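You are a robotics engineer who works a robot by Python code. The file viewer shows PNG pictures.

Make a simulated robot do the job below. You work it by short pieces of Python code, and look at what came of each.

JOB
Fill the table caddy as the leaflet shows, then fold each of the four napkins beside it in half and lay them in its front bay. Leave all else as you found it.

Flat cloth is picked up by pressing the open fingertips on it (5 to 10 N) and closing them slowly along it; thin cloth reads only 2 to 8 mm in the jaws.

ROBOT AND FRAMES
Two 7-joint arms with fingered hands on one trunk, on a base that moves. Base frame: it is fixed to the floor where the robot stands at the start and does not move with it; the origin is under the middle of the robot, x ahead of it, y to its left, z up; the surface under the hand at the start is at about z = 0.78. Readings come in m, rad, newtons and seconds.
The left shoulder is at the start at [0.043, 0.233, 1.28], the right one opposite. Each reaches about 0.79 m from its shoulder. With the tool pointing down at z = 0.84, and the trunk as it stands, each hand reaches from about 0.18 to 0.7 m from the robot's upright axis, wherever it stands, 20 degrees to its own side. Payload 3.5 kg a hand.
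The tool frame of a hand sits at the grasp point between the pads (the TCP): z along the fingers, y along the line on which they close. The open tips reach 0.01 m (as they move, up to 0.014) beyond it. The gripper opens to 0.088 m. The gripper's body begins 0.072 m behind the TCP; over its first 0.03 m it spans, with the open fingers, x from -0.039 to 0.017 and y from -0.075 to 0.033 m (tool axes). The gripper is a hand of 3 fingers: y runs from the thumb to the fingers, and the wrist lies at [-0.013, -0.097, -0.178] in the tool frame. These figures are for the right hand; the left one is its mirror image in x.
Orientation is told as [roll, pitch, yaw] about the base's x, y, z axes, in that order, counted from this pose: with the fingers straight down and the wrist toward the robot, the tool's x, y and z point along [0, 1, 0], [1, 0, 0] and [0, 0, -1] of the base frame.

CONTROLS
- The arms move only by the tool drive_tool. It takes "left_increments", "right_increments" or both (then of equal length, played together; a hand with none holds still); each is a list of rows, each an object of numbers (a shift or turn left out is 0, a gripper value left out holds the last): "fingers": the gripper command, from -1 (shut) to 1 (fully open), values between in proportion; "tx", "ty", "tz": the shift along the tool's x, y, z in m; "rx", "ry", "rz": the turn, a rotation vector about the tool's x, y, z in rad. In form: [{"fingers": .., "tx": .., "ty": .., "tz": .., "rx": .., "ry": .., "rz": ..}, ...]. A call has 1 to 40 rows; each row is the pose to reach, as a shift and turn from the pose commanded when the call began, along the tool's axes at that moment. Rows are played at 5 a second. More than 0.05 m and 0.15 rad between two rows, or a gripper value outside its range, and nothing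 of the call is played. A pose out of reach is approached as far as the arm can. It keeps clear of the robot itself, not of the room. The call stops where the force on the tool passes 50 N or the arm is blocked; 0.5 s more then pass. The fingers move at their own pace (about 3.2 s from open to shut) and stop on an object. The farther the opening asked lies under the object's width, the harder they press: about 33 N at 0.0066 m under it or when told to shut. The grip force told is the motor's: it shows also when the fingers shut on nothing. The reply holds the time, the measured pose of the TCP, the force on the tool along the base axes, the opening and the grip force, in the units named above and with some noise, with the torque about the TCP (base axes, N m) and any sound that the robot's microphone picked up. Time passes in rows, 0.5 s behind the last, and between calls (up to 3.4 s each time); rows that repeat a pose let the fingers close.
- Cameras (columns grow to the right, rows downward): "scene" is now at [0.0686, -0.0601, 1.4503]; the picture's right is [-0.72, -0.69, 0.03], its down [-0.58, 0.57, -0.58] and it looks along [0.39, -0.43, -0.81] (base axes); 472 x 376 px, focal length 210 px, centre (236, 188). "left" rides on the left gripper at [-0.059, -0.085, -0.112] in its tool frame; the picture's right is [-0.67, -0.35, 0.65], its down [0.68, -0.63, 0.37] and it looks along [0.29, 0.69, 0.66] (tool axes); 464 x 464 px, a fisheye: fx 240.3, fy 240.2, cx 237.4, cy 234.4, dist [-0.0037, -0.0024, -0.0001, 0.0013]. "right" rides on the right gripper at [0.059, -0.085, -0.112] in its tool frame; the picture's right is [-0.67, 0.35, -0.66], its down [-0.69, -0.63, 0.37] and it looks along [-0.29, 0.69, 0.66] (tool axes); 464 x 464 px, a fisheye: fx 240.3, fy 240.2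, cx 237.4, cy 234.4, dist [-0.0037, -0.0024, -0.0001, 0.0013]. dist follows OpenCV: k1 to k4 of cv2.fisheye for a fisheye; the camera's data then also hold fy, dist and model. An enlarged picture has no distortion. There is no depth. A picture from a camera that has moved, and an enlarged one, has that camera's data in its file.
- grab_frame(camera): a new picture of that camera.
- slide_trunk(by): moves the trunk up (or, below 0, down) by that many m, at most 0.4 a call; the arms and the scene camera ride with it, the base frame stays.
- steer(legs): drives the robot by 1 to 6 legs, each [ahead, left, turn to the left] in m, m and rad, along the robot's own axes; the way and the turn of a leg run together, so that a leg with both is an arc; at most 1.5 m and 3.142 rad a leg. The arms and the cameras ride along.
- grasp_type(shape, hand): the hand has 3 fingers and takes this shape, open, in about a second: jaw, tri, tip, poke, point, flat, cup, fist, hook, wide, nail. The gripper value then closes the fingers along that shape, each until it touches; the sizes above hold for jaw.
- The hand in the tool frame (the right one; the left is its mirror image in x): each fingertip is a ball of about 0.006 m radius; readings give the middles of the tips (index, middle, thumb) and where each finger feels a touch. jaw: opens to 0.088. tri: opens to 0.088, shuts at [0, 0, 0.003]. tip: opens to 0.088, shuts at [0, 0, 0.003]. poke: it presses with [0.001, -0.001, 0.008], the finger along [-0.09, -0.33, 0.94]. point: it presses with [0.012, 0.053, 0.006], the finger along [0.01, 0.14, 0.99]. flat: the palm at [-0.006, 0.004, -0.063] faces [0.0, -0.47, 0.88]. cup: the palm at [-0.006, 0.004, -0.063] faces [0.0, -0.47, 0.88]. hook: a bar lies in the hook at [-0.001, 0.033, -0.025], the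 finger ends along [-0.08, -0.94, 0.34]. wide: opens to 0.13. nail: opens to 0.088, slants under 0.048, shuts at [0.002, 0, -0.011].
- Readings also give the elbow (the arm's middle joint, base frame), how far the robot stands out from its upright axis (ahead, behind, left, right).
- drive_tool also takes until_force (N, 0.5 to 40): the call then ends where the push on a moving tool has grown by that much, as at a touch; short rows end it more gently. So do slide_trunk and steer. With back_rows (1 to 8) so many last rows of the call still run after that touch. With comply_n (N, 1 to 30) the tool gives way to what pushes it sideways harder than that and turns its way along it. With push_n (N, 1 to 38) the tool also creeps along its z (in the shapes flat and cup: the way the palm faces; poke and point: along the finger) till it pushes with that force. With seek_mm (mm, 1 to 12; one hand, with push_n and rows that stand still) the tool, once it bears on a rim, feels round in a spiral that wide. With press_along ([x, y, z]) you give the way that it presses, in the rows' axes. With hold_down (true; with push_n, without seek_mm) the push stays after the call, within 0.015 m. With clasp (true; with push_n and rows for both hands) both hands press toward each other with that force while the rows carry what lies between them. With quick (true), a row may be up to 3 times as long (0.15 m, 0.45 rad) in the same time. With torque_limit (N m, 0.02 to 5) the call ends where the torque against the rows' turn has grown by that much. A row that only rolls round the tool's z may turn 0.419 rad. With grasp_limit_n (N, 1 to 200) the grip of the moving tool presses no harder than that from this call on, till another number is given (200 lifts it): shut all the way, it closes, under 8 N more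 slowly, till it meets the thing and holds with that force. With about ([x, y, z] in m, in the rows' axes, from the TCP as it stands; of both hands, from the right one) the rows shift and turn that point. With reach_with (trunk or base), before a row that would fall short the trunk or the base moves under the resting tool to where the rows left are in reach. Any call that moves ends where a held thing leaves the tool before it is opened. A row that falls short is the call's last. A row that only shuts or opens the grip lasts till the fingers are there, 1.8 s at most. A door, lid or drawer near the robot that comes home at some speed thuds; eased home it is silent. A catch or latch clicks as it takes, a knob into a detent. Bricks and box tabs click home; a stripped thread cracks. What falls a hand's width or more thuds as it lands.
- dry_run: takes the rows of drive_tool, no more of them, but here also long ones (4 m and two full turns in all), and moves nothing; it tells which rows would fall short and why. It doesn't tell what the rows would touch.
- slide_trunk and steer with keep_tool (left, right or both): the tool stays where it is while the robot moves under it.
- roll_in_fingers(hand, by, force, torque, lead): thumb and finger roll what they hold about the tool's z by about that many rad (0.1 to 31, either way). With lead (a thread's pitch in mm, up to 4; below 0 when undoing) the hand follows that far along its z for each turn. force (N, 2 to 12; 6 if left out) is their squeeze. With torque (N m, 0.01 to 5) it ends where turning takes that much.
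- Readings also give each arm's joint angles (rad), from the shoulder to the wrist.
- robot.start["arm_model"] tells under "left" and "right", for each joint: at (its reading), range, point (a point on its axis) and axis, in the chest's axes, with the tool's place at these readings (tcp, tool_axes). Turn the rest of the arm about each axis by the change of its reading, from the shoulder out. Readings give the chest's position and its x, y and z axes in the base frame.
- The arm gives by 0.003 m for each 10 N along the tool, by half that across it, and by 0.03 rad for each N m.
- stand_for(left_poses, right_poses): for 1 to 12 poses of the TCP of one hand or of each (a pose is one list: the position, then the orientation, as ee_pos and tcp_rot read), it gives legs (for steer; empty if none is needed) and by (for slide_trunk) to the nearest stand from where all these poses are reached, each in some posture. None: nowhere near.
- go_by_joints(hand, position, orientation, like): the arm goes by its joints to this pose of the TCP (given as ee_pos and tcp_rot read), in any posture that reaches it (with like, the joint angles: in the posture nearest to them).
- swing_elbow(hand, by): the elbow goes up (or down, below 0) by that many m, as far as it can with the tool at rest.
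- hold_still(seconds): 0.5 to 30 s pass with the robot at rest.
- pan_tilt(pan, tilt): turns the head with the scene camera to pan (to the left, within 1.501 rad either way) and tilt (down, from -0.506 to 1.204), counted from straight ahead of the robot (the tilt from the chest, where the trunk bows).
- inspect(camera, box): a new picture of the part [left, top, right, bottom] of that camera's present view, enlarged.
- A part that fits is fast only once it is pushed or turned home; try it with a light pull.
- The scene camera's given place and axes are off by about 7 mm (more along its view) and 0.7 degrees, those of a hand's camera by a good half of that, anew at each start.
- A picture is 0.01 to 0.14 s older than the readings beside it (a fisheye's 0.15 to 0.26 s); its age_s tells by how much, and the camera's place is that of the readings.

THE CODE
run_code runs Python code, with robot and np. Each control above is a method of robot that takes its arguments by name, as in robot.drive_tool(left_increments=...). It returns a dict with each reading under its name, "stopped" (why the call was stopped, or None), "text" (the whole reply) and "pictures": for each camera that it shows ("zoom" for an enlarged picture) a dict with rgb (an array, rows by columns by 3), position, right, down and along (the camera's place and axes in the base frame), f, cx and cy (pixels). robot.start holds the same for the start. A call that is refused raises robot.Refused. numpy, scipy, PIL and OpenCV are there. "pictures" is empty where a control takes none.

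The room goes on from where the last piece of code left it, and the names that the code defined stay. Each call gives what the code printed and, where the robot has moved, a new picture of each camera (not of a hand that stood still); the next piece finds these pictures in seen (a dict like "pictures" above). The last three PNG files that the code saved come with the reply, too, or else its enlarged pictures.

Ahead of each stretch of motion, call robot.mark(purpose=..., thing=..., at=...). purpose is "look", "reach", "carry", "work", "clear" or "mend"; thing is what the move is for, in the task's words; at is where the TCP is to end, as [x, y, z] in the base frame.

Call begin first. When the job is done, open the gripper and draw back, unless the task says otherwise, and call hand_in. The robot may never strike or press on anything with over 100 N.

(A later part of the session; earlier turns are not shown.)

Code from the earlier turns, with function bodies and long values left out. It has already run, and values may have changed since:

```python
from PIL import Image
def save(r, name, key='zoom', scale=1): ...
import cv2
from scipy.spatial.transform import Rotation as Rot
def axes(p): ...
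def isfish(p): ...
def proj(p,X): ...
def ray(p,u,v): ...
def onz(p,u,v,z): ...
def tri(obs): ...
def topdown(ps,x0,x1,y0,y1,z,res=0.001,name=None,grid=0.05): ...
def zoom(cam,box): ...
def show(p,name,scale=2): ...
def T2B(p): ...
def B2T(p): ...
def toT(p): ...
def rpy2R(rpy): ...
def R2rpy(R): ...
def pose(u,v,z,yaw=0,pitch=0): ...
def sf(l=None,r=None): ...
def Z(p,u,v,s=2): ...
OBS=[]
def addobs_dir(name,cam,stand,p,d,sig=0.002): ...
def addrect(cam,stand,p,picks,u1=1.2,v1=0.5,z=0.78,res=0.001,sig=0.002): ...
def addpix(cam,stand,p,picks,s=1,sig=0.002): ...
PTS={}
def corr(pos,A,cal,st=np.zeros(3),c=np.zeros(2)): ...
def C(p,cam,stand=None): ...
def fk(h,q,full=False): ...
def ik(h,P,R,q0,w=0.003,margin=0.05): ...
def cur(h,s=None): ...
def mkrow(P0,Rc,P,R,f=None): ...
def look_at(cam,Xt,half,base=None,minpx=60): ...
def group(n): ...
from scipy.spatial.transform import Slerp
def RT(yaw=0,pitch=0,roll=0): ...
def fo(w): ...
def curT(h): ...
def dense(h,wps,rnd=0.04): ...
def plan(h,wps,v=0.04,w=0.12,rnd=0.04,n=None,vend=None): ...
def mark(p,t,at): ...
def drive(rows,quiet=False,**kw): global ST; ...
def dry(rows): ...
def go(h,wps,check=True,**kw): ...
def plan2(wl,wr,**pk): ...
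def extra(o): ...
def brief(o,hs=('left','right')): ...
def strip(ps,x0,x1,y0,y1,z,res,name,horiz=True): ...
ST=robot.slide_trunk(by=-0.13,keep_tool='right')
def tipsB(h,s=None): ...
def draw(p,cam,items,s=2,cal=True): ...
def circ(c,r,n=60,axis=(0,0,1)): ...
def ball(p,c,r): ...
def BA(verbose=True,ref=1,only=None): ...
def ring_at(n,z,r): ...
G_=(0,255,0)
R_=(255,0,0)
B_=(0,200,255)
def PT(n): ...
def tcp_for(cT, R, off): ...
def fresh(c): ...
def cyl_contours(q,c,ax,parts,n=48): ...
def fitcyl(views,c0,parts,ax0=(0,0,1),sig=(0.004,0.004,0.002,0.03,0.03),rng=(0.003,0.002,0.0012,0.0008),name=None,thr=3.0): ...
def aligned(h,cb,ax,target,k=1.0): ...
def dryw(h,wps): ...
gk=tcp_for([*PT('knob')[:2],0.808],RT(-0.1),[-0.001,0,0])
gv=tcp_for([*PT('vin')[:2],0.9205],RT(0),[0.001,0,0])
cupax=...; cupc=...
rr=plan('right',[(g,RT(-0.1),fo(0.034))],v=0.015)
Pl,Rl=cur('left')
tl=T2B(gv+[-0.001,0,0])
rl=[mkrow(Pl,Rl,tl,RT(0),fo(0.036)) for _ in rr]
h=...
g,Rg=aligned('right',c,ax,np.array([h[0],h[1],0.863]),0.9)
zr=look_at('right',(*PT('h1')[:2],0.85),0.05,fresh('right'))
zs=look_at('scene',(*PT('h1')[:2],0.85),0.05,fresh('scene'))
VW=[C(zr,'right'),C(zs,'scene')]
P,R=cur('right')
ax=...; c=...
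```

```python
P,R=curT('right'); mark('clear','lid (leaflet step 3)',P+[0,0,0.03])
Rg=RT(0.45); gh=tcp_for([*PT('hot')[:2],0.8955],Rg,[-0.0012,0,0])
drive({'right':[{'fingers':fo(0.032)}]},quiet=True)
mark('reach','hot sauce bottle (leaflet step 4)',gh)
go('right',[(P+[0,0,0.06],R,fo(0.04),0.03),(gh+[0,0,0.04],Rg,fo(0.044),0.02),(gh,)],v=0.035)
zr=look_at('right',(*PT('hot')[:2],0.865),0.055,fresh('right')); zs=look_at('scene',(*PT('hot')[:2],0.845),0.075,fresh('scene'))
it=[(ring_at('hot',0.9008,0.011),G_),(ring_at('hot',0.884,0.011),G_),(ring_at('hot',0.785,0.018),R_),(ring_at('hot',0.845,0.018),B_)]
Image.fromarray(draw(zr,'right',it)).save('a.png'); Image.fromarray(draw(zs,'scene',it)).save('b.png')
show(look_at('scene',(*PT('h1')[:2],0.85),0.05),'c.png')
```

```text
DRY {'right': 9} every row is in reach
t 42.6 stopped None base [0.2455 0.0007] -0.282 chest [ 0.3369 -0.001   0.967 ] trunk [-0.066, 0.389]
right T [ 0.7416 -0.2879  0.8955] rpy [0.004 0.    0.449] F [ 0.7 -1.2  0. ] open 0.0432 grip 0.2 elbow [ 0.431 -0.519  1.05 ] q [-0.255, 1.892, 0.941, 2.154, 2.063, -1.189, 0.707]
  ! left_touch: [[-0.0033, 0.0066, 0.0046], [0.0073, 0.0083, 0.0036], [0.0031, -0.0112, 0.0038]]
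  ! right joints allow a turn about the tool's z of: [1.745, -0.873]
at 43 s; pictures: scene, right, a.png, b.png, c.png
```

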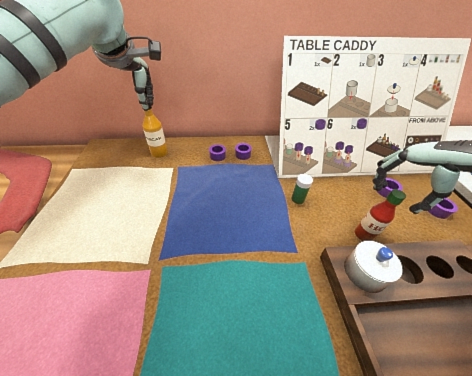

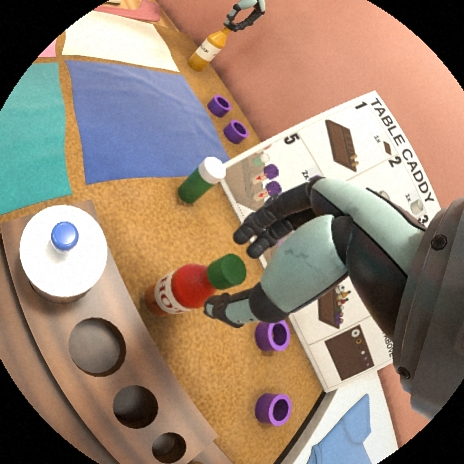

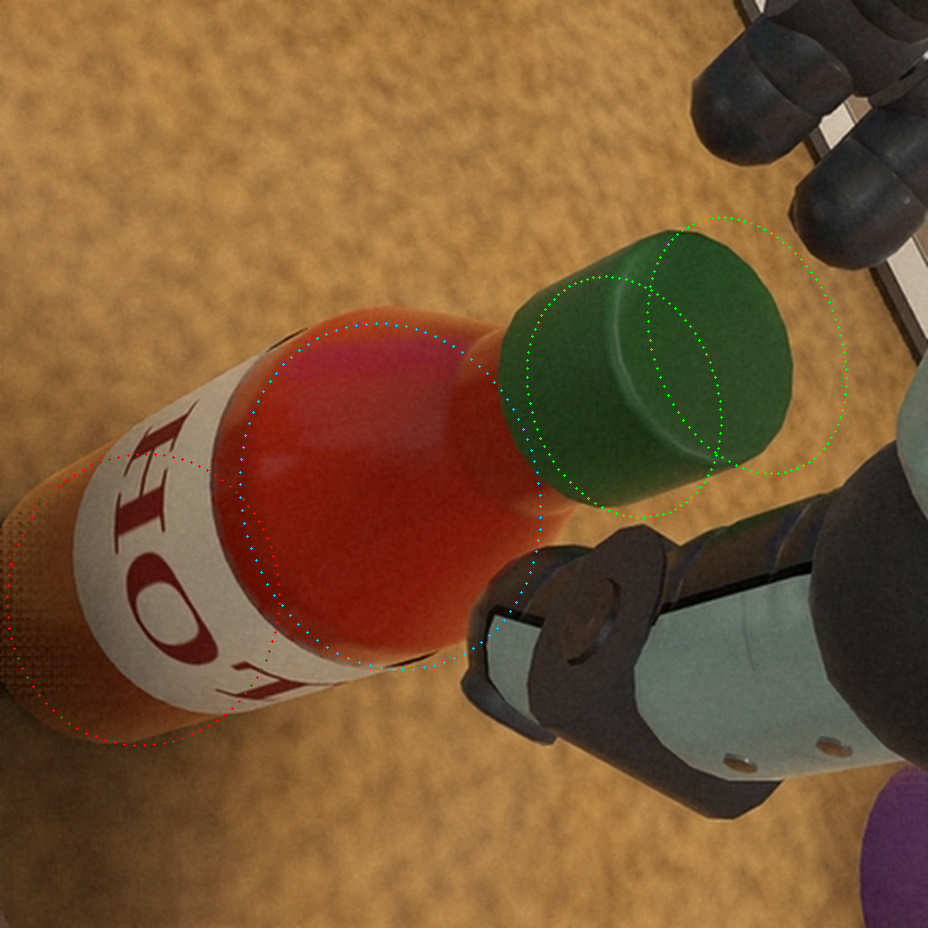

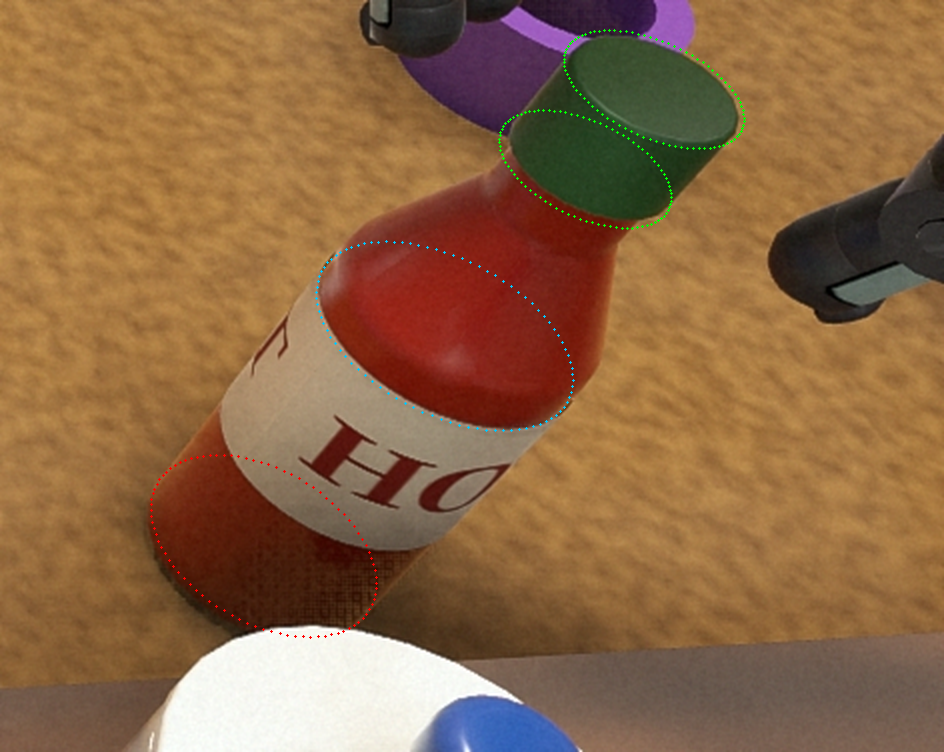

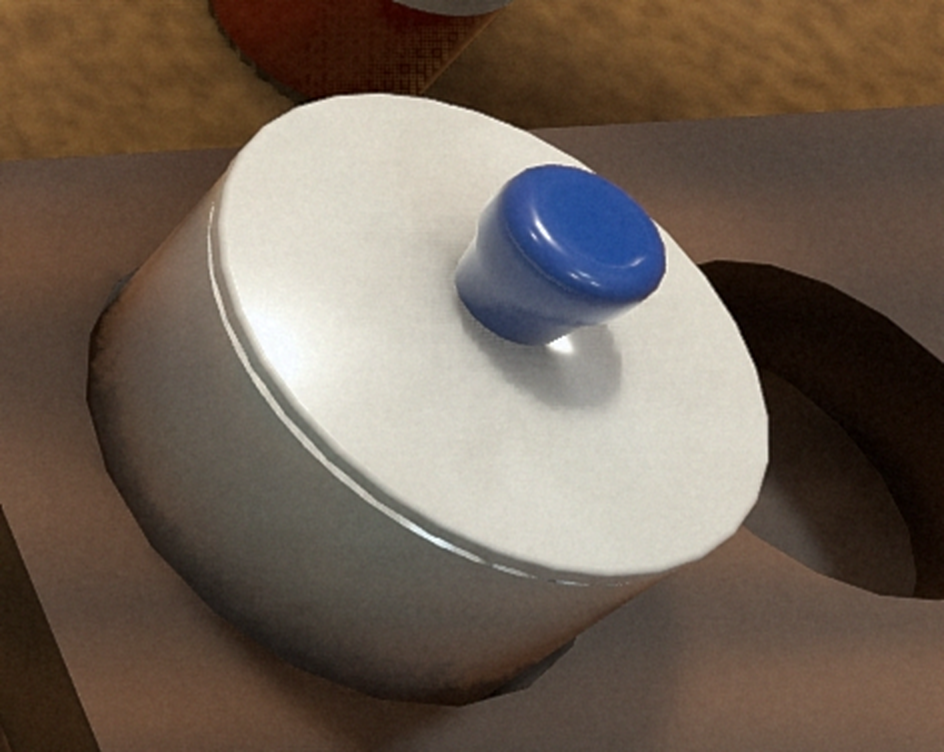

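```python
def autoobs(cam,items,stand=1,name='a.png',base=None):
    """fit known horizontal circles in zooms and add their centres as observations"""
    out=[]
    for n,r,side in items:
        try: z=look_at(cam,PT(n),r*1.5,base,minpx=50)
        except Exception as e: print(n,e); continue
        q=C(z,cam,stand)
        c,_=fitcyl([q],PTS[n],[('rim',0,r,side)],sig=(0.006,0.006,0.00001,1e-4,1e-4),rng=(0.005,0.003,0.0015,0.001))
        uv=proj(q,c); addpix(cam,stand,z,{n:tuple(uv)},1,0.0012); print(n,(B2T(c)-PT(n)).round(4))
        out.append(cv2.resize(draw(q,cam,[(circ(c,r,40),G_)],1,False),(300,300)))
    while len(out)%4: out.append(np.zeros((300,300,3),np.uint8))
    Image.fromarray(np.concatenate([np.concatenate(out[i:i+4],1) for i in range(0,len(out),4)],0)).save(name)
nobs=len(OBS)
autoobs('right',[('h2',0.023,'all'),('h3',0.019,'all'),('h4',0.016,'all'),('rD',0.0148,'all'),('rC',0.0148,'all'),('shk',0.015,'all'),('hot',0.0102,'all'),('rA',0.0148,'all')])
autoobs('scene',[('h2',0.023,'all'),('h3',0.019,'all'),('rB',0.0148,'all'),('shk',0.015,'all'),('hot',0.0102,'all'),('rA',0.0148,'all')],name='b.png')
```

```text
h2 [-0.0005  0.0022 -0.    ]
h3 [-0.0007  0.0034 -0.    ]
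h4 [-0.0004 -0.0004 -0.    ]
rD [-0.0019 -0.0007  0.    ]
rC [-0.0054  0.0042  0.    ]
shk [-0.0068 -0.0012 -0.    ]
hot [-0.0054  0.002  -0.    ]
rA [-0.0093 -0.0042  0.    ]
h2 [-0.      0.0001  0.    ]
h3 [-0.0002  0.0001  0.    ]
rB [-0.001  -0.0004  0.    ]
shk [-0.001   0.0002  0.    ]
hot [-0.0001 -0.     -0.    ]
rA [-0.0007  0.0005  0.    ]
at 43 s; pictures: a.png, b.png
```

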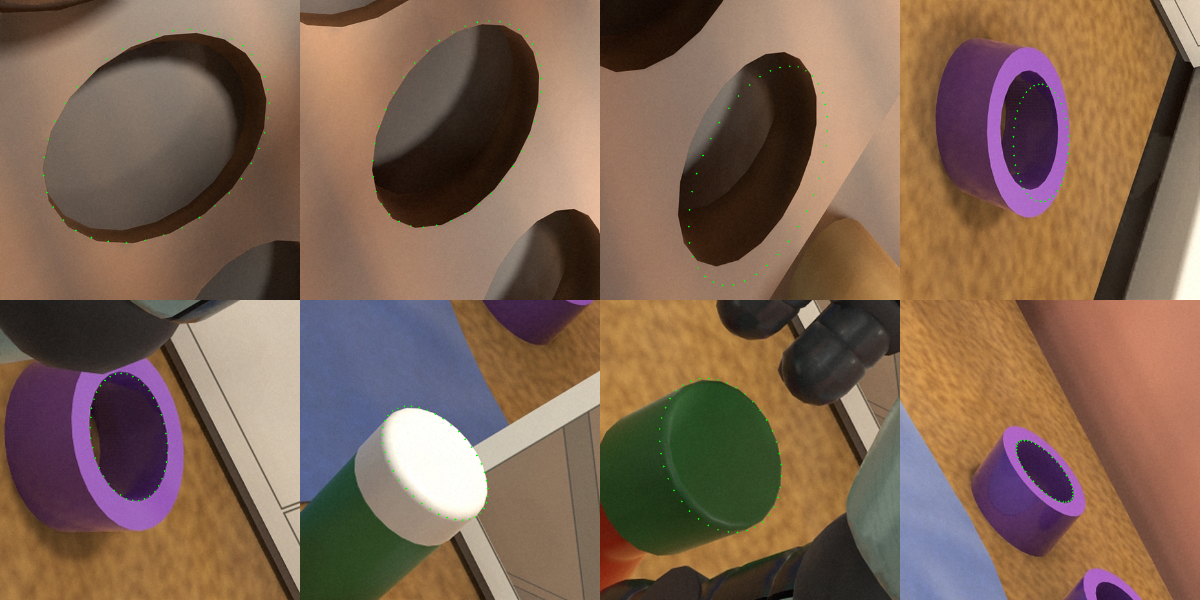

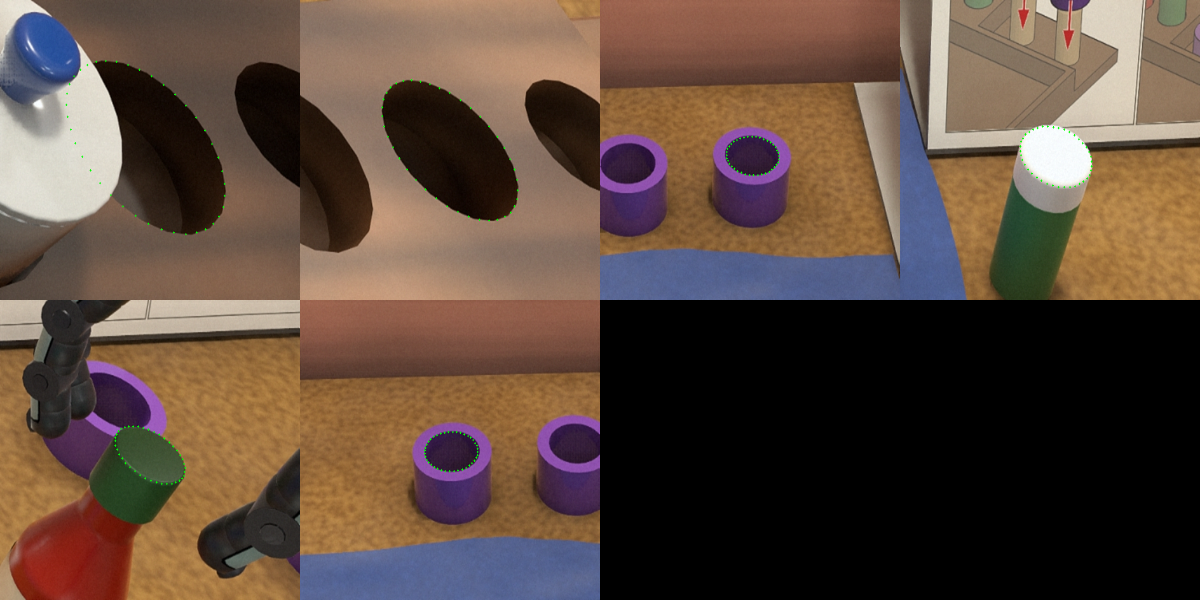

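```python
OBS[nobs:]=[o for o in OBS[nobs:] if o[1]=='scene']
o=robot.inspect(camera='right',box=[150,200,280,330]); print(o.get('clock'),o['pictures']['zoom']['age_s'],o['pictures']['zoom']['position'])
drive({'right':[{'fingers':-1}]},grasp_limit_n=16); print(ST['right_fingertips'])
o=robot.inspect(camera='right',box=[150,200,280,330]); print(o.get('clock'),o['pictures']['zoom']['age_s'],o['pictures']['zoom']['position'])
nobs=len(OBS)
autoobs('right',[('h2',0.023,'all'),('h3',0.019,'all'),('h4',0.016,'all'),('rD',0.0148,'all'),('rC',0.0148,'all'),('shk',0.015,'all'),('rA',0.0148,'all')])
```

```text
None 0.221 [ 0.5381 -0.4406  1.007 ]
t 44.7 stopped None base [0.2455 0.0007] -0.282 chest [ 0.3368 -0.001   0.967 ] trunk [-0.066, 0.389]
right T [ 0.7415 -0.288   0.8959] rpy [0.004 0.    0.449] F [ 0.5 -1.2  0. ] open 0.0142 grip 11.2 elbow [ 0.431 -0.519  1.05 ] q [-0.253, 1.892, 0.941, 2.154, 2.063, -1.189, 0.707]
  ! left_mean force: [-0.8, -1.38, 0.35]
  ! left_touch: [[-0.0031, 0.0083, 0.0047], [0.0064, 0.0072, 0.0034], [-0.0001, -0.0108, 0.003]]
  ! right_mean force: [0.26, -1.26, 0.09]
  ! right_touch: [[0.0041, 0.0092, 0.003], [-0.0075, 0.0081, 0.0035], [0.0012, -0.01, 0.0023]]
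  ! right joints allow a turn about the tool's z of: [1.745, -0.873]
[[0.0046, 0.0129, 0.0019], [-0.0094, 0.011, 0.0028], [-0.0002, -0.0137, 0.002]]
None 0.23 [ 0.538  -0.4406  1.0073]
h2 [-0.      0.0007  0.    ]
h3 [-0.0002  0.0007  0.    ]
h4 [-0.0001  0.0005  0.    ]
rD [-0.0006 -0.      0.    ]
rC [-0.0004 -0.0001  0.    ]
shk [-0.001   0.0001  0.    ]
rA [-0.0004  0.0011  0.    ]
at 45 s; pictures: scene, right, a.png
```

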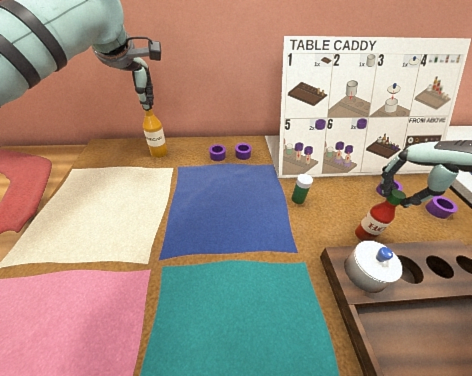

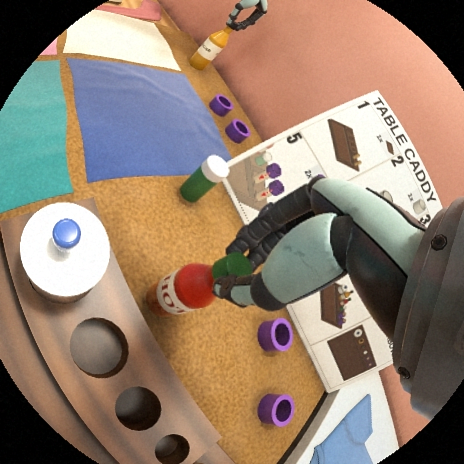

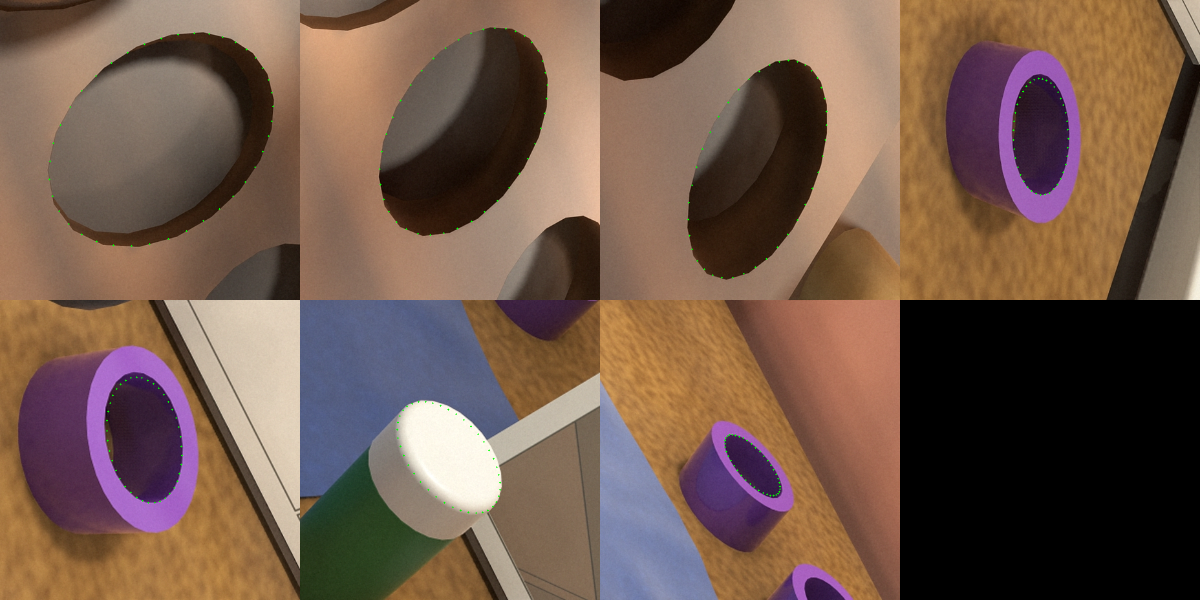

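```python
_plan=plan
def plan(h,wps,ease=False,**k):
    if ease and k.get('n'): k['n']-=1
    rows=_plan(h,wps,**k)
    if ease:
        a,b=(rows[-2] if len(rows)>1 else {x:0 for x in rows[-1]}),rows[-1]
        m={x:(b[x] if x=='fingers' else b[x]+0.06*(a.get(x,0)-b[x])) for x in b}
        rows=rows[:-1]+[m,b]
    return rows
def go(h,wps,check=True,**kw):
    pk={k:kw.pop(k) for k in('v','w','rnd','n','vend','ease') if k in kw}
    rows={h:plan(h,wps,**pk)}
    if check and not dry(rows): raise Exception('short')
    return drive(rows,**kw)
P,R=curT('right'); Rg=RT(0.6)
g=tcp_for([*PT('h3')[:2],0.940],Rg,[-0.001,0,0])
mark('carry','hot sauce bottle (leaflet step 4)',g-[0,0,0.031])
go('right',[(P+[0,0,0.062],R,None,0.015),(g+[0,0,0.018],Rg,None,0.012),(g,)],v=0.03,ease=True)
def heldfit(h,hole,r,top,parts,name='a.png',zc=0.85,half=0.06,off=(0,0),sig=(0.004,0.004,0.001,0.04,0.04)):
    """fit a held cylinder whose bottom lies `top` below the TCP; returns bottom centre, axis, hole centre"""
    VW=[C(look_at(c,(*PT(hole)[:2],zc),half,fresh(c)),c) for c in(h,'scene')]
    P,R=cur(h); c,ax=fitcyl(VW,P+R@[off[0],off[1],top],parts,sig=sig,rng=(0.004,0.003,0.002,0.0012,0.0008),name=name)
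    print('bottom',B2T(c),'axis',B2T(ax),'tool',R.T@(c-P),'axis at TCP',R.T@(c+top*ax-P))
    hs=[]
    for v in VW:
        hh,_=fitcyl([v],PTS[hole],[('rim',0,r,'near')],sig=(0.002,0.002,0.0001,0.001,0.001),rng=(0.002,0.001,0.0006)); hs.append(hh); print('hole',B2T(hh))
    return c,ax,hs
c,ax,hs=heldfit('right','h3',0.0189,0.1135,[('side',0.005,0.06,0.018),('rim',0.002,0.0173,'near')],off=(-0.001,0))
```

```text
DRY {'right': 9} every row is in reach
t 46.7 stopped None base [0.2456 0.0007] -0.282 chest [ 0.3367 -0.0012  0.9666] trunk [-0.066, 0.389]
right T [ 0.6562 -0.3533  0.9401] rpy [0.    0.004 0.601] F [-0.9 -1.5  1.1] open 0.0125 grip 15.5 elbow [ 0.369 -0.542  0.97 ] q [-0.185, 1.532, 1.216, 2.18, 2.475, -1.738, 0.574]
  ! left_touch: [[-0.0027, 0.0079, 0.0033], [0.0066, 0.0076, 0.0029], [0.0014, -0.0121, 0.003]]
  ! right_touch: [[0.0038, 0.0086, 0.0022], [-0.0087, 0.0083, 0.0025], [0.0001, -0.0099, 0.0024]]
  ! right joints allow a turn about the tool's z of: [1.571, -0.524]
bottom [ 0.6553 -0.3555  0.8249] axis [0.0263 0.002  0.9997] tool [-0.0013 -0.0015  0.1152] axis at TCP [-0.0028  0.0007  0.0017]
hole [ 0.6557 -0.3538  0.817 ]
hole [ 0.6566 -0.3538  0.817 ]
at 47 s; pictures: scene, right, a.png
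```

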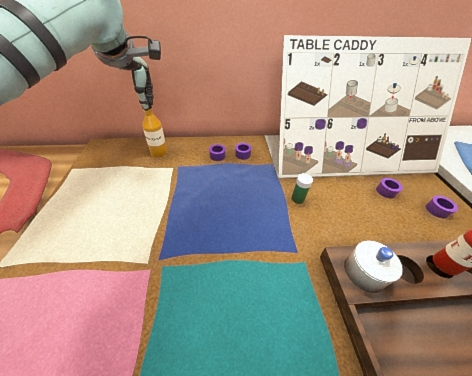

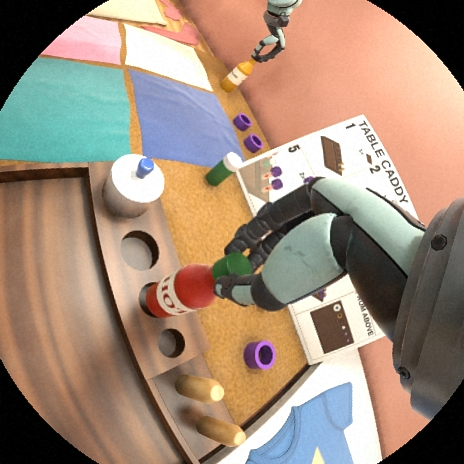

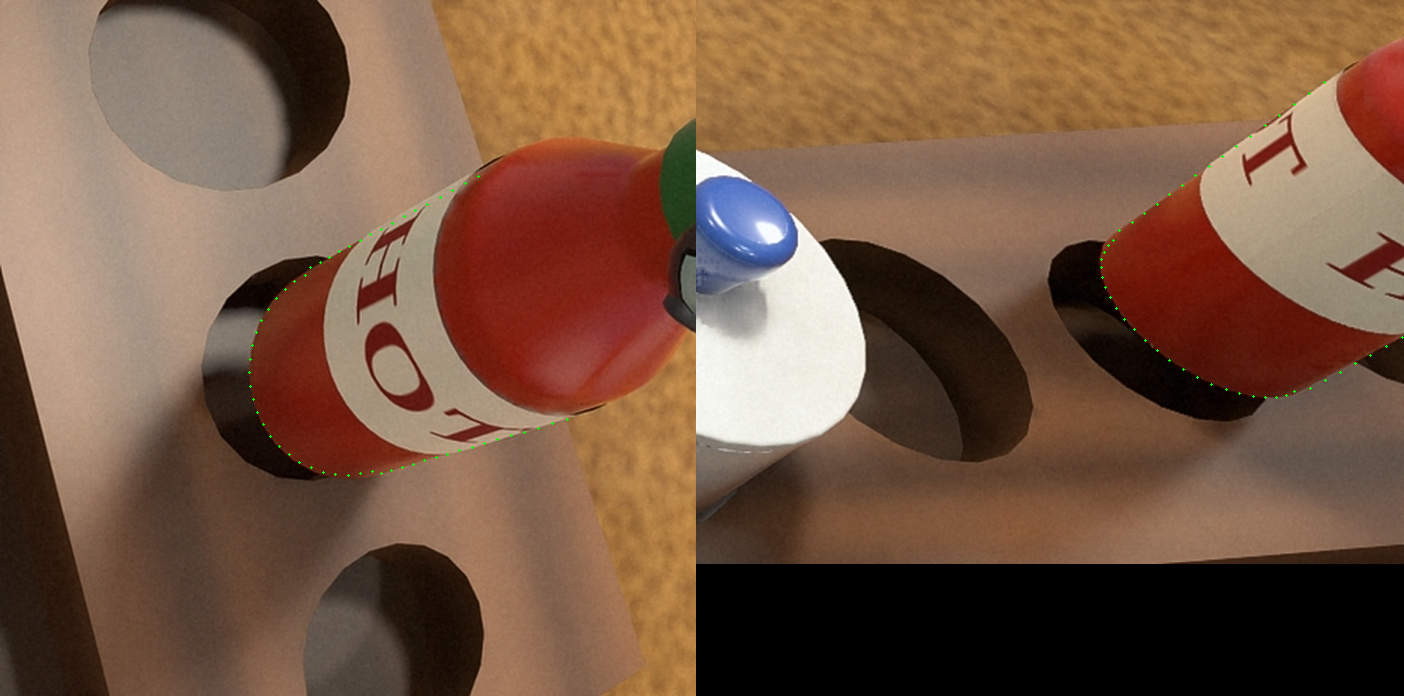

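```python
def insert(h,c,ax,hs,k=0.6,ztop=0.821,zend=0.791,F=6):
    t=np.mean(hs,0); g,Rg=aligned(h,c,ax,[t[0],t[1],ztop],k)
    go(h,[(g,Rg,None,0.001),(g-[0,0,ztop-zend],)],v=0.005,w=0.03,until_force=F)
    print('bottom z',ztop+ST[h+'_ee_pos'][2]-g[2])
insert('right',c,ax,hs)
```

```text
DRY {'right': 7} every row is in reach
t 49.0 stopped stopped in row 7 (right hand): the force on the tool changed by as much as was asked; the commanded pose now lies on the row's line, as far along as the tool got base [0.2455 0.0007] -0.282 chest [ 0.3364 -0.0011  0.9666] trunk [-0.066, 0.389]
right T [ 0.6555 -0.3524  0.9095] rpy [-0.007 -0.009  0.602] F [ 0.7 -1.7  2.5] open 0.0128 grip 16.4 elbow [ 0.359 -0.542  0.95 ] q [-0.185, 1.461, 1.143, 2.251, 2.372, -1.667, 0.531]
  ! left_touch: [[-0.0023, 0.0083, 0.0041], [0.0074, 0.0079, 0.0035], [0.0013, -0.0119, 0.0029]]
  ! right_touch: [[0.004, 0.0089, 0.0038], [-0.0077, 0.0074, 0.0032], [0.0, -0.0098, 0.0015]]
  ! right joints allow a turn about the tool's z of: [1.571, -0.698]
  ! stopped in row 7 (right hand): the force on the tool changed by as much as was asked; the commanded pose now lies on the row's line, as far along as the tool got
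bottom z 0.7942888866527419
at 49 s; pictures: scene, right
```

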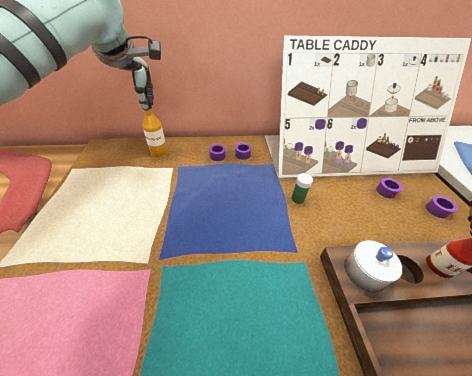

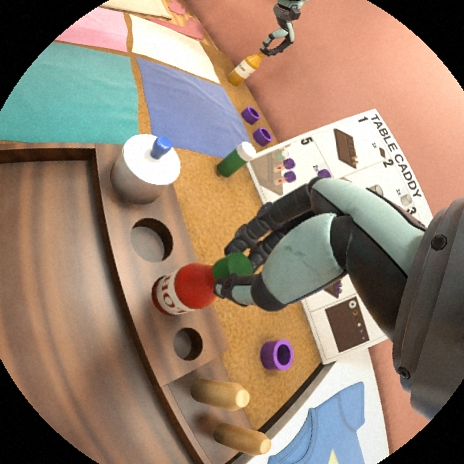

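```python
def sim(h,wps,q0=None,show_=True,n=6):
    A=np.array(ST['chest axes']); cp=np.array(ST['chest position']); q=np.array(ST[h+'_joint angles'] if q0 is None else q0)
    P,R=fk(h,q); P=A.T@P+cp; R=A.T@R; out=[]
    for p,r in wps:
        p=T2B(p); sl=Slerp([0,1],Rot.from_matrix([R,r]))
        for t in np.linspace(0,1,n+1)[1:]:
            q,e,pts=ik(h,A@(P+(p-P)*t-cp),A@sl(t).as_matrix(),q)
        P,R=p,r; el=B2T(A.T@pts[3]+cp); wr=B2T(A.T@pts[5]+cp); out.append((q,el,wr))
        if show_: print(B2T(p).round(3),'q',q.round(2),'err',round(e,4),'elbow',el.round(3),'wrist',wr.round(3))
    return out
print('check on history');sim('right',[([0.85,-0.252,0.91],RT(-0.05)),([0.75,-0.212,0.925],RT(0.35)),([0.6576,-0.2291,0.8866],RT(0.9)),([0.7416,-0.2879,0.8955],RT(0.45)),([0.6555,-0.3524,0.9095],RT(0.6))],q0=[-0.564,2.447,0.846,1.908,1.543,-0.929,1.597]);
for y in (-0.2,0.2,0.6):
    print(y); sim('right',[([0.66,-0.35,0.945],RT(0.6)),([0.842,-0.186,0.9],RT(y)),([0.842,-0.186,0.84],RT(y)),([0.8,-0.25,0.94],RT(y)),([0.656,-0.403,0.93],RT(0.3)),([0.656,-0.403,0.853],RT(0.3))])
```

```text
check on history
[ 0.85  -0.252  0.91 ] q [-0.38  2.4   0.92  1.81  1.92 -1.12  1.31] err 0.0 elbow [ 0.525 -0.431  1.128] wrist [ 0.753 -0.26   1.088]
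[ 0.75  -0.212  0.925] q [-0.26  2.16  1.02  2.15  2.02 -1.17  1.06] err 0.0 elbow [ 0.478 -0.477  1.106] wrist [ 0.663 -0.257  1.103]
[ 0.658 -0.229  0.887] q [-0.29  1.81  1.04  2.37  2.27 -1.16  0.36] err 0.0 elbow [ 0.418 -0.527  1.034] wrist [ 0.607 -0.313  1.064]
[ 0.742 -0.288  0.895] q [-0.34  1.89  1.    2.14  2.05 -1.17  0.69] err 0.0 elbow [ 0.434 -0.518  1.051] wrist [ 0.66  -0.342  1.073]
[ 0.655 -0.352  0.909] q [-0.32  1.49  1.21  2.23  2.36 -1.59  0.47] err 0.0 elbow [ 0.353 -0.541  0.966] wrist [ 0.583 -0.418  1.087]
-0.2
[ 0.66  -0.35   0.945] q [-0.18  1.55  1.2   2.16  2.47 -1.72  0.56] err 0.0001 elbow [ 0.376 -0.541  0.974] wrist [ 0.587 -0.415  1.123]
[ 0.842 -0.186  0.9  ] q [-0.69  2.52  1.34  1.83  1.84 -1.47  1.78] err 0.0 elbow [ 0.569 -0.405  1.105] wrist [ 0.745 -0.179  1.078]
[ 0.842 -0.186  0.84 ] q [-1.03  2.52  1.57  1.89  1.63 -1.51  1.87] err 0.0006 elbow [ 0.586 -0.417  1.054] wrist [ 0.744 -0.18   1.018]
[ 0.8  -0.25  0.94] q [-0.86  2.26  1.67  1.96  1.93 -1.7   1.72] err 0.0 elbow [ 0.523 -0.465  1.08 ] wrist [ 0.703 -0.243  1.118]
[ 0.656 -0.403  0.93 ] q [-0.88  1.46  1.65  2.17  2.28 -1.42  0.52] err 0.0 elbow [ 0.307 -0.529  1.022] wrist [ 0.567 -0.444  1.108]
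[ 0.656 -0.403  0.853] q [-0.86  1.41  1.37  2.27  2.03 -1.16  0.44] err 0.0 elbow [ 0.294 -0.529  1.007] wrist [ 0.567 -0.444  1.031]
0.2
[ 0.66  -0.35   0.945] q [-0.18  1.55  1.2   2.16  2.47 -1.72  0.56] err 0.0001 elbow [ 0.376 -0.541  0.974] wrist [ 0.587 -0.415  1.123]
[ 0.842 -0.186  0.9  ] q [-0.35  2.52  0.88  1.84  1.96 -0.92  1.11] err 0.0001 elbow [ 0.539 -0.402  1.144] wrist [ 0.75  -0.218  1.078]
[ 0.842 -0.186  0.84 ] q [-0.53  2.52  0.93  1.89  1.7  -0.83  1.26] err 0.0 elbow [ 0.558 -0.406  1.12 ] wrist [ 0.75  -0.218  1.018]
[ 0.8  -0.25  0.94] q [-0.27  2.22  0.97  1.94  2.05 -1.19  1.04] err 0.0 elbow [ 0.488 -0.467  1.114] wrist [ 0.708 -0.282  1.118]
[ 0.656 -0.403  0.93 ] q [-0.18  1.42  1.23  2.18  2.33 -1.85  0.79] err 0.0 elbow [ 0.354 -0.541  0.942] wrist [ 0.567 -0.444  1.108]
[ 0.656 -0.403  0.853] q [-0.15  1.24  1.01  2.29  2.1  -1.74  0.69] err 0.0 elbow [ 0.334 -0.532  0.888] wrist [ 0.567 -0.444  1.031]
0.6
[ 0.66  -0.35   0.945] q [-0.18  1.55  1.2   2.16  2.47 -1.72  0.56] err 0.0001 elbow [ 0.376 -0.541  0.974] wrist [ 0.587 -0.415  1.123]
[ 0.842 -0.186  0.9  ] q [-0.4   2.47  0.87  1.75  2.31 -0.78  0.35] err 0.0001 elbow [ 0.539 -0.413  1.134] wrist [ 0.769 -0.251  1.078]
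[ 0.842 -0.186  0.84 ] q [-0.49  2.51  0.81  1.8   2.14 -0.58  0.37] err 0.0 elbow [ 0.553 -0.408  1.123] wrist [ 0.769 -0.251  1.018]
[ 0.8  -0.25  0.94] q [-0.21  2.21  0.84  1.84  2.36 -1.04  0.34] err 0.0 elbow [ 0.484 -0.469  1.114] wrist [ 0.727 -0.315  1.118]
[ 0.656 -0.403  0.93 ] q [-0.1   1.4   1.19  2.18  2.34 -1.91  0.82] err 0.0 elbow [ 0.361 -0.54   0.932] wrist [ 0.567 -0.444  1.108]
[ 0.656 -0.403  0.853] q [-0.07  1.21  0.99  2.29  2.11 -1.82  0.73] err 0.0 elbow [ 0.342 -0.529  0.874] wrist [ 0.567 -0.444  1.031]
at 49 s; pictures: none, as the robot has not moved
```

```python
P,R=curT('right'); mark('clear','hot sauce bottle (leaflet step 4)',P+[0,0,0.03])
drive({'right':[{'fingers':fo(0.036)}]},quiet=True)
Rg=RT(0.2); gs=tcp_for([*PT('shk')[:2],0.8405],Rg,[-0.0012,0,0])
mark('reach','green shaker (leaflet step 4)',gs)
go('right',[(P+[0,0,0.05],R,fo(0.044),0.025),(gs+[-0.02,-0.02,0.075],Rg,fo(0.05),0.04),(gs+[0,0,0.03],Rg,None,0.01),(gs,)],v=0.04,ease=True)
zr=look_at('right',(*PT('shk')[:2],0.825),0.04,fresh('right'))
it=[(ring_at('shk',0.8458,0.015),G_),(ring_at('shk',0.831,0.015),G_),(ring_at('shk',0.783,0.015),R_)]
Image.fromarray(draw(zr,'right',it)).save('a.png')
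```

```text
DRY {'right': 13} every row is in reach
t 53.2 stopped None base [0.2456 0.0007] -0.282 chest [ 0.3377 -0.0004  0.9655] trunk [-0.066, 0.389]
right T [ 0.8416 -0.1838  0.8414] rpy [0.    0.    0.201] F [ 1.1 -1.4  0.4] open 0.0496 grip 0.0 elbow [ 0.554 -0.409  1.118] q [-0.539, 2.505, 0.967, 1.902, 1.707, -0.874, 1.278]
  ! left_touch: [[-0.0029, 0.0077, 0.0035], [0.0069, 0.0075, 0.0031], [0.0011, -0.0111, 0.003]]
  ! right joints allow a turn about the tool's z of: [0.349, -1.222]
at 53 s; pictures: scene, right, a.png
```

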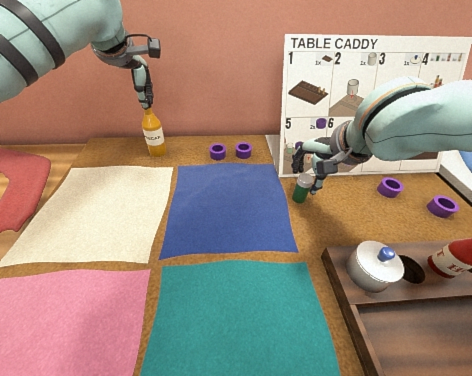

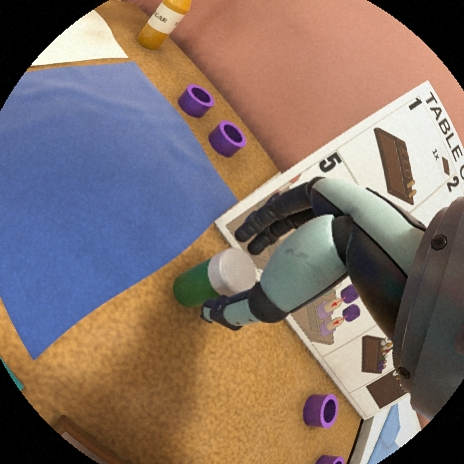

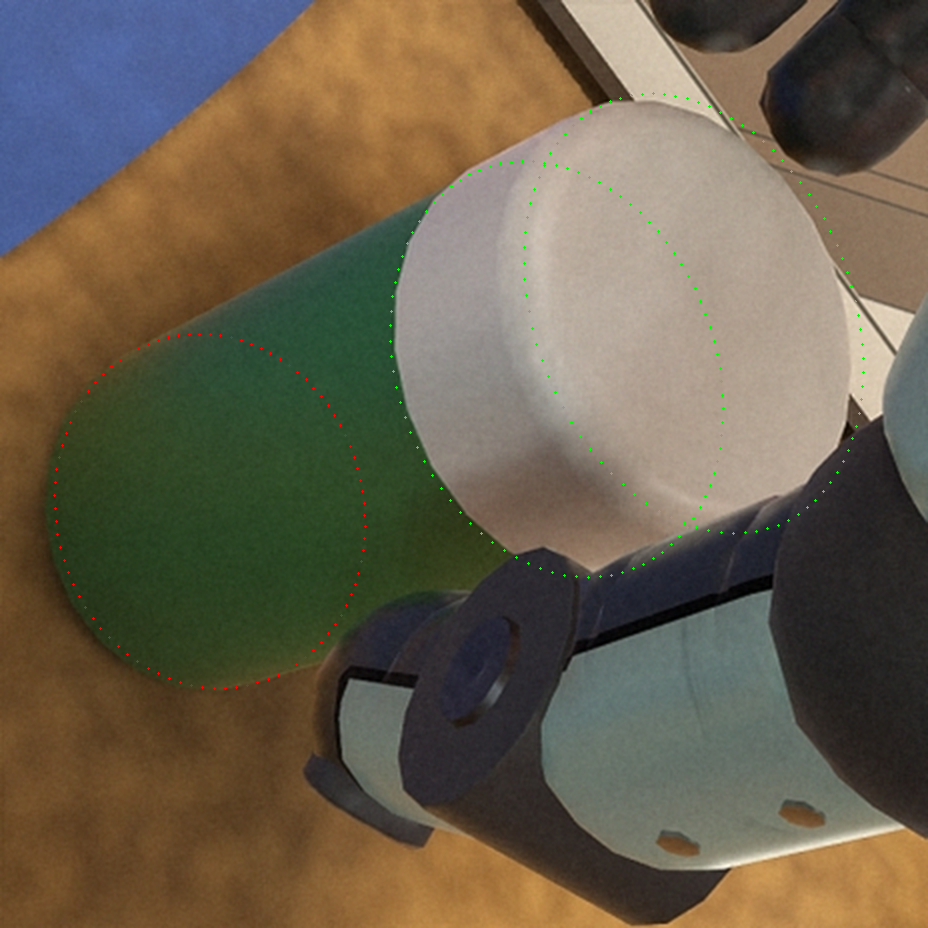

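```python
drive({'right':[{'fingers':-1}]},grasp_limit_n=14); print(ST['right_fingertips'])
Rg=RT(0.15); g=tcp_for([*PT('h4')[:2],0.8855],Rg,[-0.0015,0,0])
mark('carry','green shaker (leaflet step 4)',g-[0,0,0.031])
ST=robot.pan_tilt(pan=-0.65,tilt=0.5)
P,R=curT('right')
go('right',[(P+[-0.003,0,0.06],R,None,0.03),([0.775,-0.405,0.915],Rg,None,0.07),(g+[0,0,0.022],Rg,None,0.015),(g,)],v=0.04,ease=True)
c,ax,hs=heldfit('right','h4',0.0159,0.0595,[('side',0.005,0.045,0.0148),('rim',0.002,0.0143,'near')],off=(-0.0018,0),zc=0.845,half=0.045)
```

```text
t 55.1 stopped None base [0.2455 0.0007] -0.282 chest [ 0.3377 -0.0004  0.9655] trunk [-0.066, 0.389]
right T [ 0.8418 -0.184   0.8415] rpy [0.    0.    0.201] F [ 1.2 -1.3  0.4] open 0.0226 grip 11.4 elbow [ 0.554 -0.409  1.118] q [-0.539, 2.505, 0.967, 1.901, 1.707, -0.874, 1.276]
  ! left_mean force: [0.14, -1.2, 1.36]
  ! left_touch: [[-0.0025, 0.0085, 0.0045], [0.0068, 0.0076, 0.0033], [0.0008, -0.0113, 0.0027]]
  ! right_mean force: [0.71, -1.7, 0.48]
  ! right_touch: [[0.0044, 0.0131, 0.004], [-0.0076, 0.013, 0.0038], [0.0003, -0.0144, 0.0031]]
  ! right joints allow a turn about the tool's z of: [0.349, -1.222]
[[0.0048, 0.0168, 0.0026], [-0.0089, 0.0157, 0.0026], [0.0001, -0.0187, 0.0022]]
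DRY {'right': 14} every row is in reach
t 59.8 stopped None base [0.2455 0.0007] -0.282 chest [ 0.3362 -0.0013  0.9668] trunk [-0.066, 0.389]
right T [ 0.6552 -0.4016  0.8848] rpy [ 0.    -0.002  0.15 ] F [ 0.7 -1.5  0.1] open 0.0217 grip 13.8 elbow [ 0.32  -0.539  0.945] q [-0.377, 1.372, 1.236, 2.311, 2.093, -1.642, 0.866]
  ! left_touch: [[-0.0022, 0.0077, 0.0032], [0.0068, 0.0078, 0.0034], [0.0007, -0.0111, 0.0034]]
  ! right_touch: [[0.0048, 0.013, 0.0035], [-0.0078, 0.0125, 0.0034], [0.0001, -0.0155, 0.0035]]
  ! right joints allow a turn about the tool's z of: [1.396, -1.047]
bottom [ 0.6541 -0.4041  0.8245] axis [0.003  0.0148 0.9999] tool [-0.0023 -0.0016  0.0603] axis at TCP [-0.0014 -0.0011  0.0008]
hole [ 0.6558 -0.4022  0.8171]
hole [ 0.6552 -0.4023  0.8171]
at 60 s; pictures: scene, right, a.png
```

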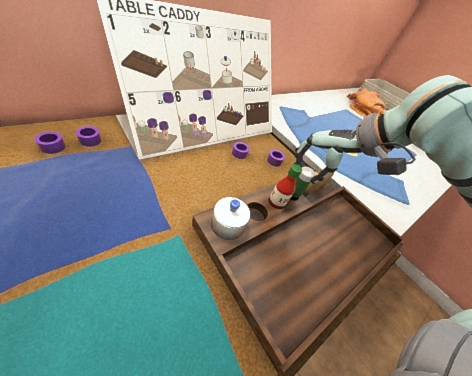

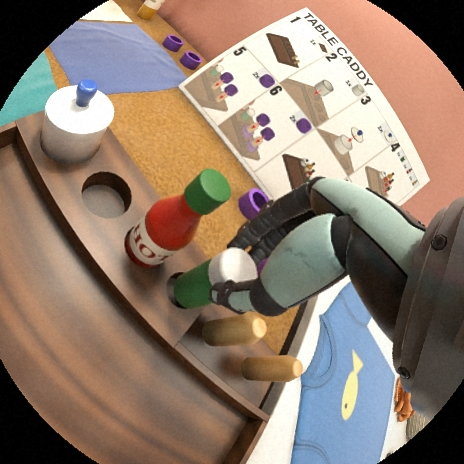

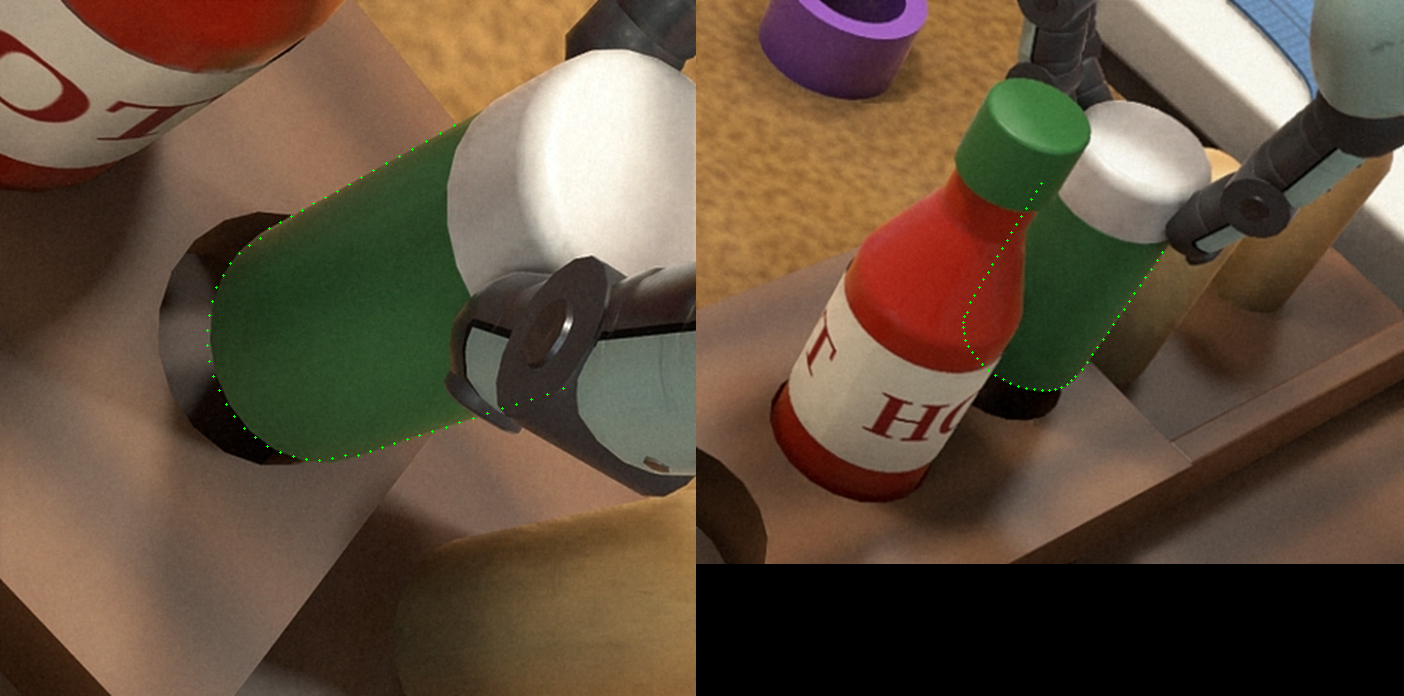

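```python
insert('right',c+T2B([0.0003,0.0002,0]),ax,hs)
```

```text
DRY {'right': 7} every row is in reach
t 62.0 stopped stopped in row 7 (right hand): the force on the tool changed by as much as was asked; the commanded pose now lies on the row's line, as far along as the tool got base [0.2455 0.0007] -0.282 chest [ 0.336  -0.001   0.9668] trunk [-0.066, 0.389]
right T [ 0.6566 -0.4006  0.855 ] rpy [ 0.007 -0.007  0.15 ] F [ 0.1 -2.1  2. ] open 0.022 grip 14.3 elbow [ 0.313 -0.537  0.93 ] q [-0.365, 1.321, 1.129, 2.346, 1.983, -1.566, 0.827]
  ! left_touch: [[-0.0025, 0.0075, 0.0034], [0.0072, 0.0086, 0.0034], [0.0014, -0.0108, 0.0031]]
  ! right_touch: [[0.0039, 0.0134, 0.0034], [-0.0077, 0.0121, 0.0029], [0.0, -0.0148, 0.0028]]
  ! right joints allow a turn about the tool's z of: [1.396, -1.222]
  ! stopped in row 7 (right hand): the force on the tool changed by as much as was asked; the commanded pose now lies on the row's line, as far along as the tool got
bottom z 0.7946425735543765
at 62 s; pictures: scene, right
```

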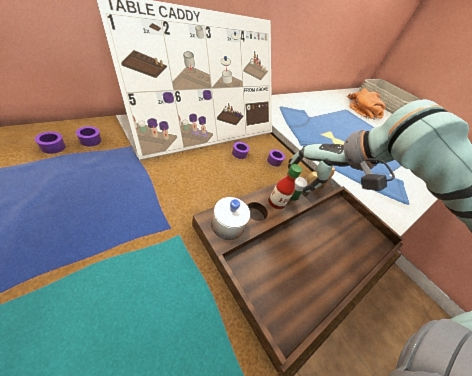

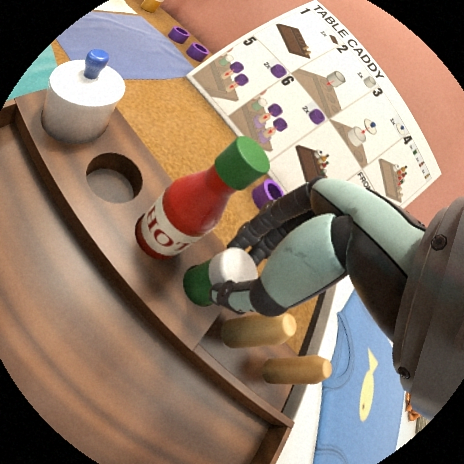

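```python
P,R=curT('right'); mark('clear','green shaker (leaflet step 4)',P+[0,0,0.03])
drive({'right':[{'fingers':fo(0.042)}]},quiet=True)
Rr=RT(0.3); gr=tcp_for([*PT('rD')[:2],0.8005],Rr,[-0.0015,0,0])
wr=[(P+[0,-0.002,0.05],R,fo(0.046),0.02),(gr+[-0.01,0,0.085],Rr,fo(0.06),0.04),(gr+[0,0,0.025],Rr,None,0.01),(gr,)]
Pl,Rl=curT('left'); Rg=RT(-1.3); g=tcp_for([*PT('h2')[:2],0.9645],Rg,[0.0015,-0.001,0])
wl=[(Pl+[-0.008,0,0.05],Rl,None,0.03),([0.90,0.0,0.98],RT(-0.55),None,0.1),([0.76,-0.297,0.98],RT(-1.1),None,0.06),(g+[0,0,0.013],Rg,None,0.012),(g,)]
mark('carry','vinegar bottle (leaflet step 4)',g-[0,0,0.031])
rows=plan2(wl,wr,v=0.04,ease=True)
sim('left',[(w[0],w[1]) for w in wl[:-1]]); sim('right',[(w[0],w[1]) for w in wr[:-1]]+[(gr,Rr)])
if dry(rows):
    drive(rows)
    c,ax,hs=heldfit('left','h2',0.0229,0.1385,[('side',0.005,0.07,0.022),('rim',0.002,0.0213,'near')],off=(0.0015,-0.001),zc=0.855,half=0.065)
```

```text
[1.028 0.143 0.971] q [ 2.13  0.68 -1.08  0.75  1.69 -1.64  1.01] err 0.0 elbow [0.688 0.271 1.05 ] wrist [0.931 0.155 1.149]
[ 0.9  -0.    0.98] q [ 2.1   0.73 -1.    1.34  1.88 -1.69  1.05] err 0.0 elbow [0.686 0.287 1.045] wrist [0.824 0.061 1.158]
[ 0.76  -0.297  0.98 ] q [ 2.4  -0.08 -0.91  0.62  1.88 -1.52  0.6 ] err 0.0 elbow [0.616 0.042 1.062] wrist [ 0.727 -0.205  1.158]
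[ 0.657 -0.299  0.977] q [ 2.34  0.01 -0.93  1.1   1.91 -1.55  0.81] err 0.0 elbow [0.637 0.067 1.056] wrist [ 0.643 -0.202  1.155]
[ 0.657 -0.403  0.905] q [-0.38  1.4   1.28  2.27  2.15 -1.67  0.86] err 0.0 elbow [ 0.328 -0.539  0.954] wrist [ 0.562 -0.431  1.082]
[ 0.777 -0.483  0.885] q [-0.18  1.71  0.78  1.65  2.21 -1.33  0.2 ] err 0.0001 elbow [ 0.407 -0.535  1.004] wrist [ 0.688 -0.524  1.063]
[ 0.787 -0.483  0.825] q [-0.18  1.73  0.58  1.66  2.15 -1.07  0.08] err 0.0 elbow [ 0.411 -0.534  1.004] wrist [ 0.698 -0.524  1.003]
[ 0.787 -0.483  0.8  ] q [-0.18  1.74  0.49  1.67  2.12 -0.97  0.04] err 0.0001 elbow [ 0.412 -0.534  1.003] wrist [ 0.698 -0.524  0.978]
DRY {'left': 21, 'right': 21} left hand would fall short: row 15, 16, 17, 18, 19, 20, 21 (row 15: the arm would meet the robot's body; short by 0.028 m and 0.052 rad; the last pose is in reach with the trunk moved by 0.1 m; with reach_with the robot looks for a place from which the rows are in reach)
at 63 s; pictures: scene, right
```

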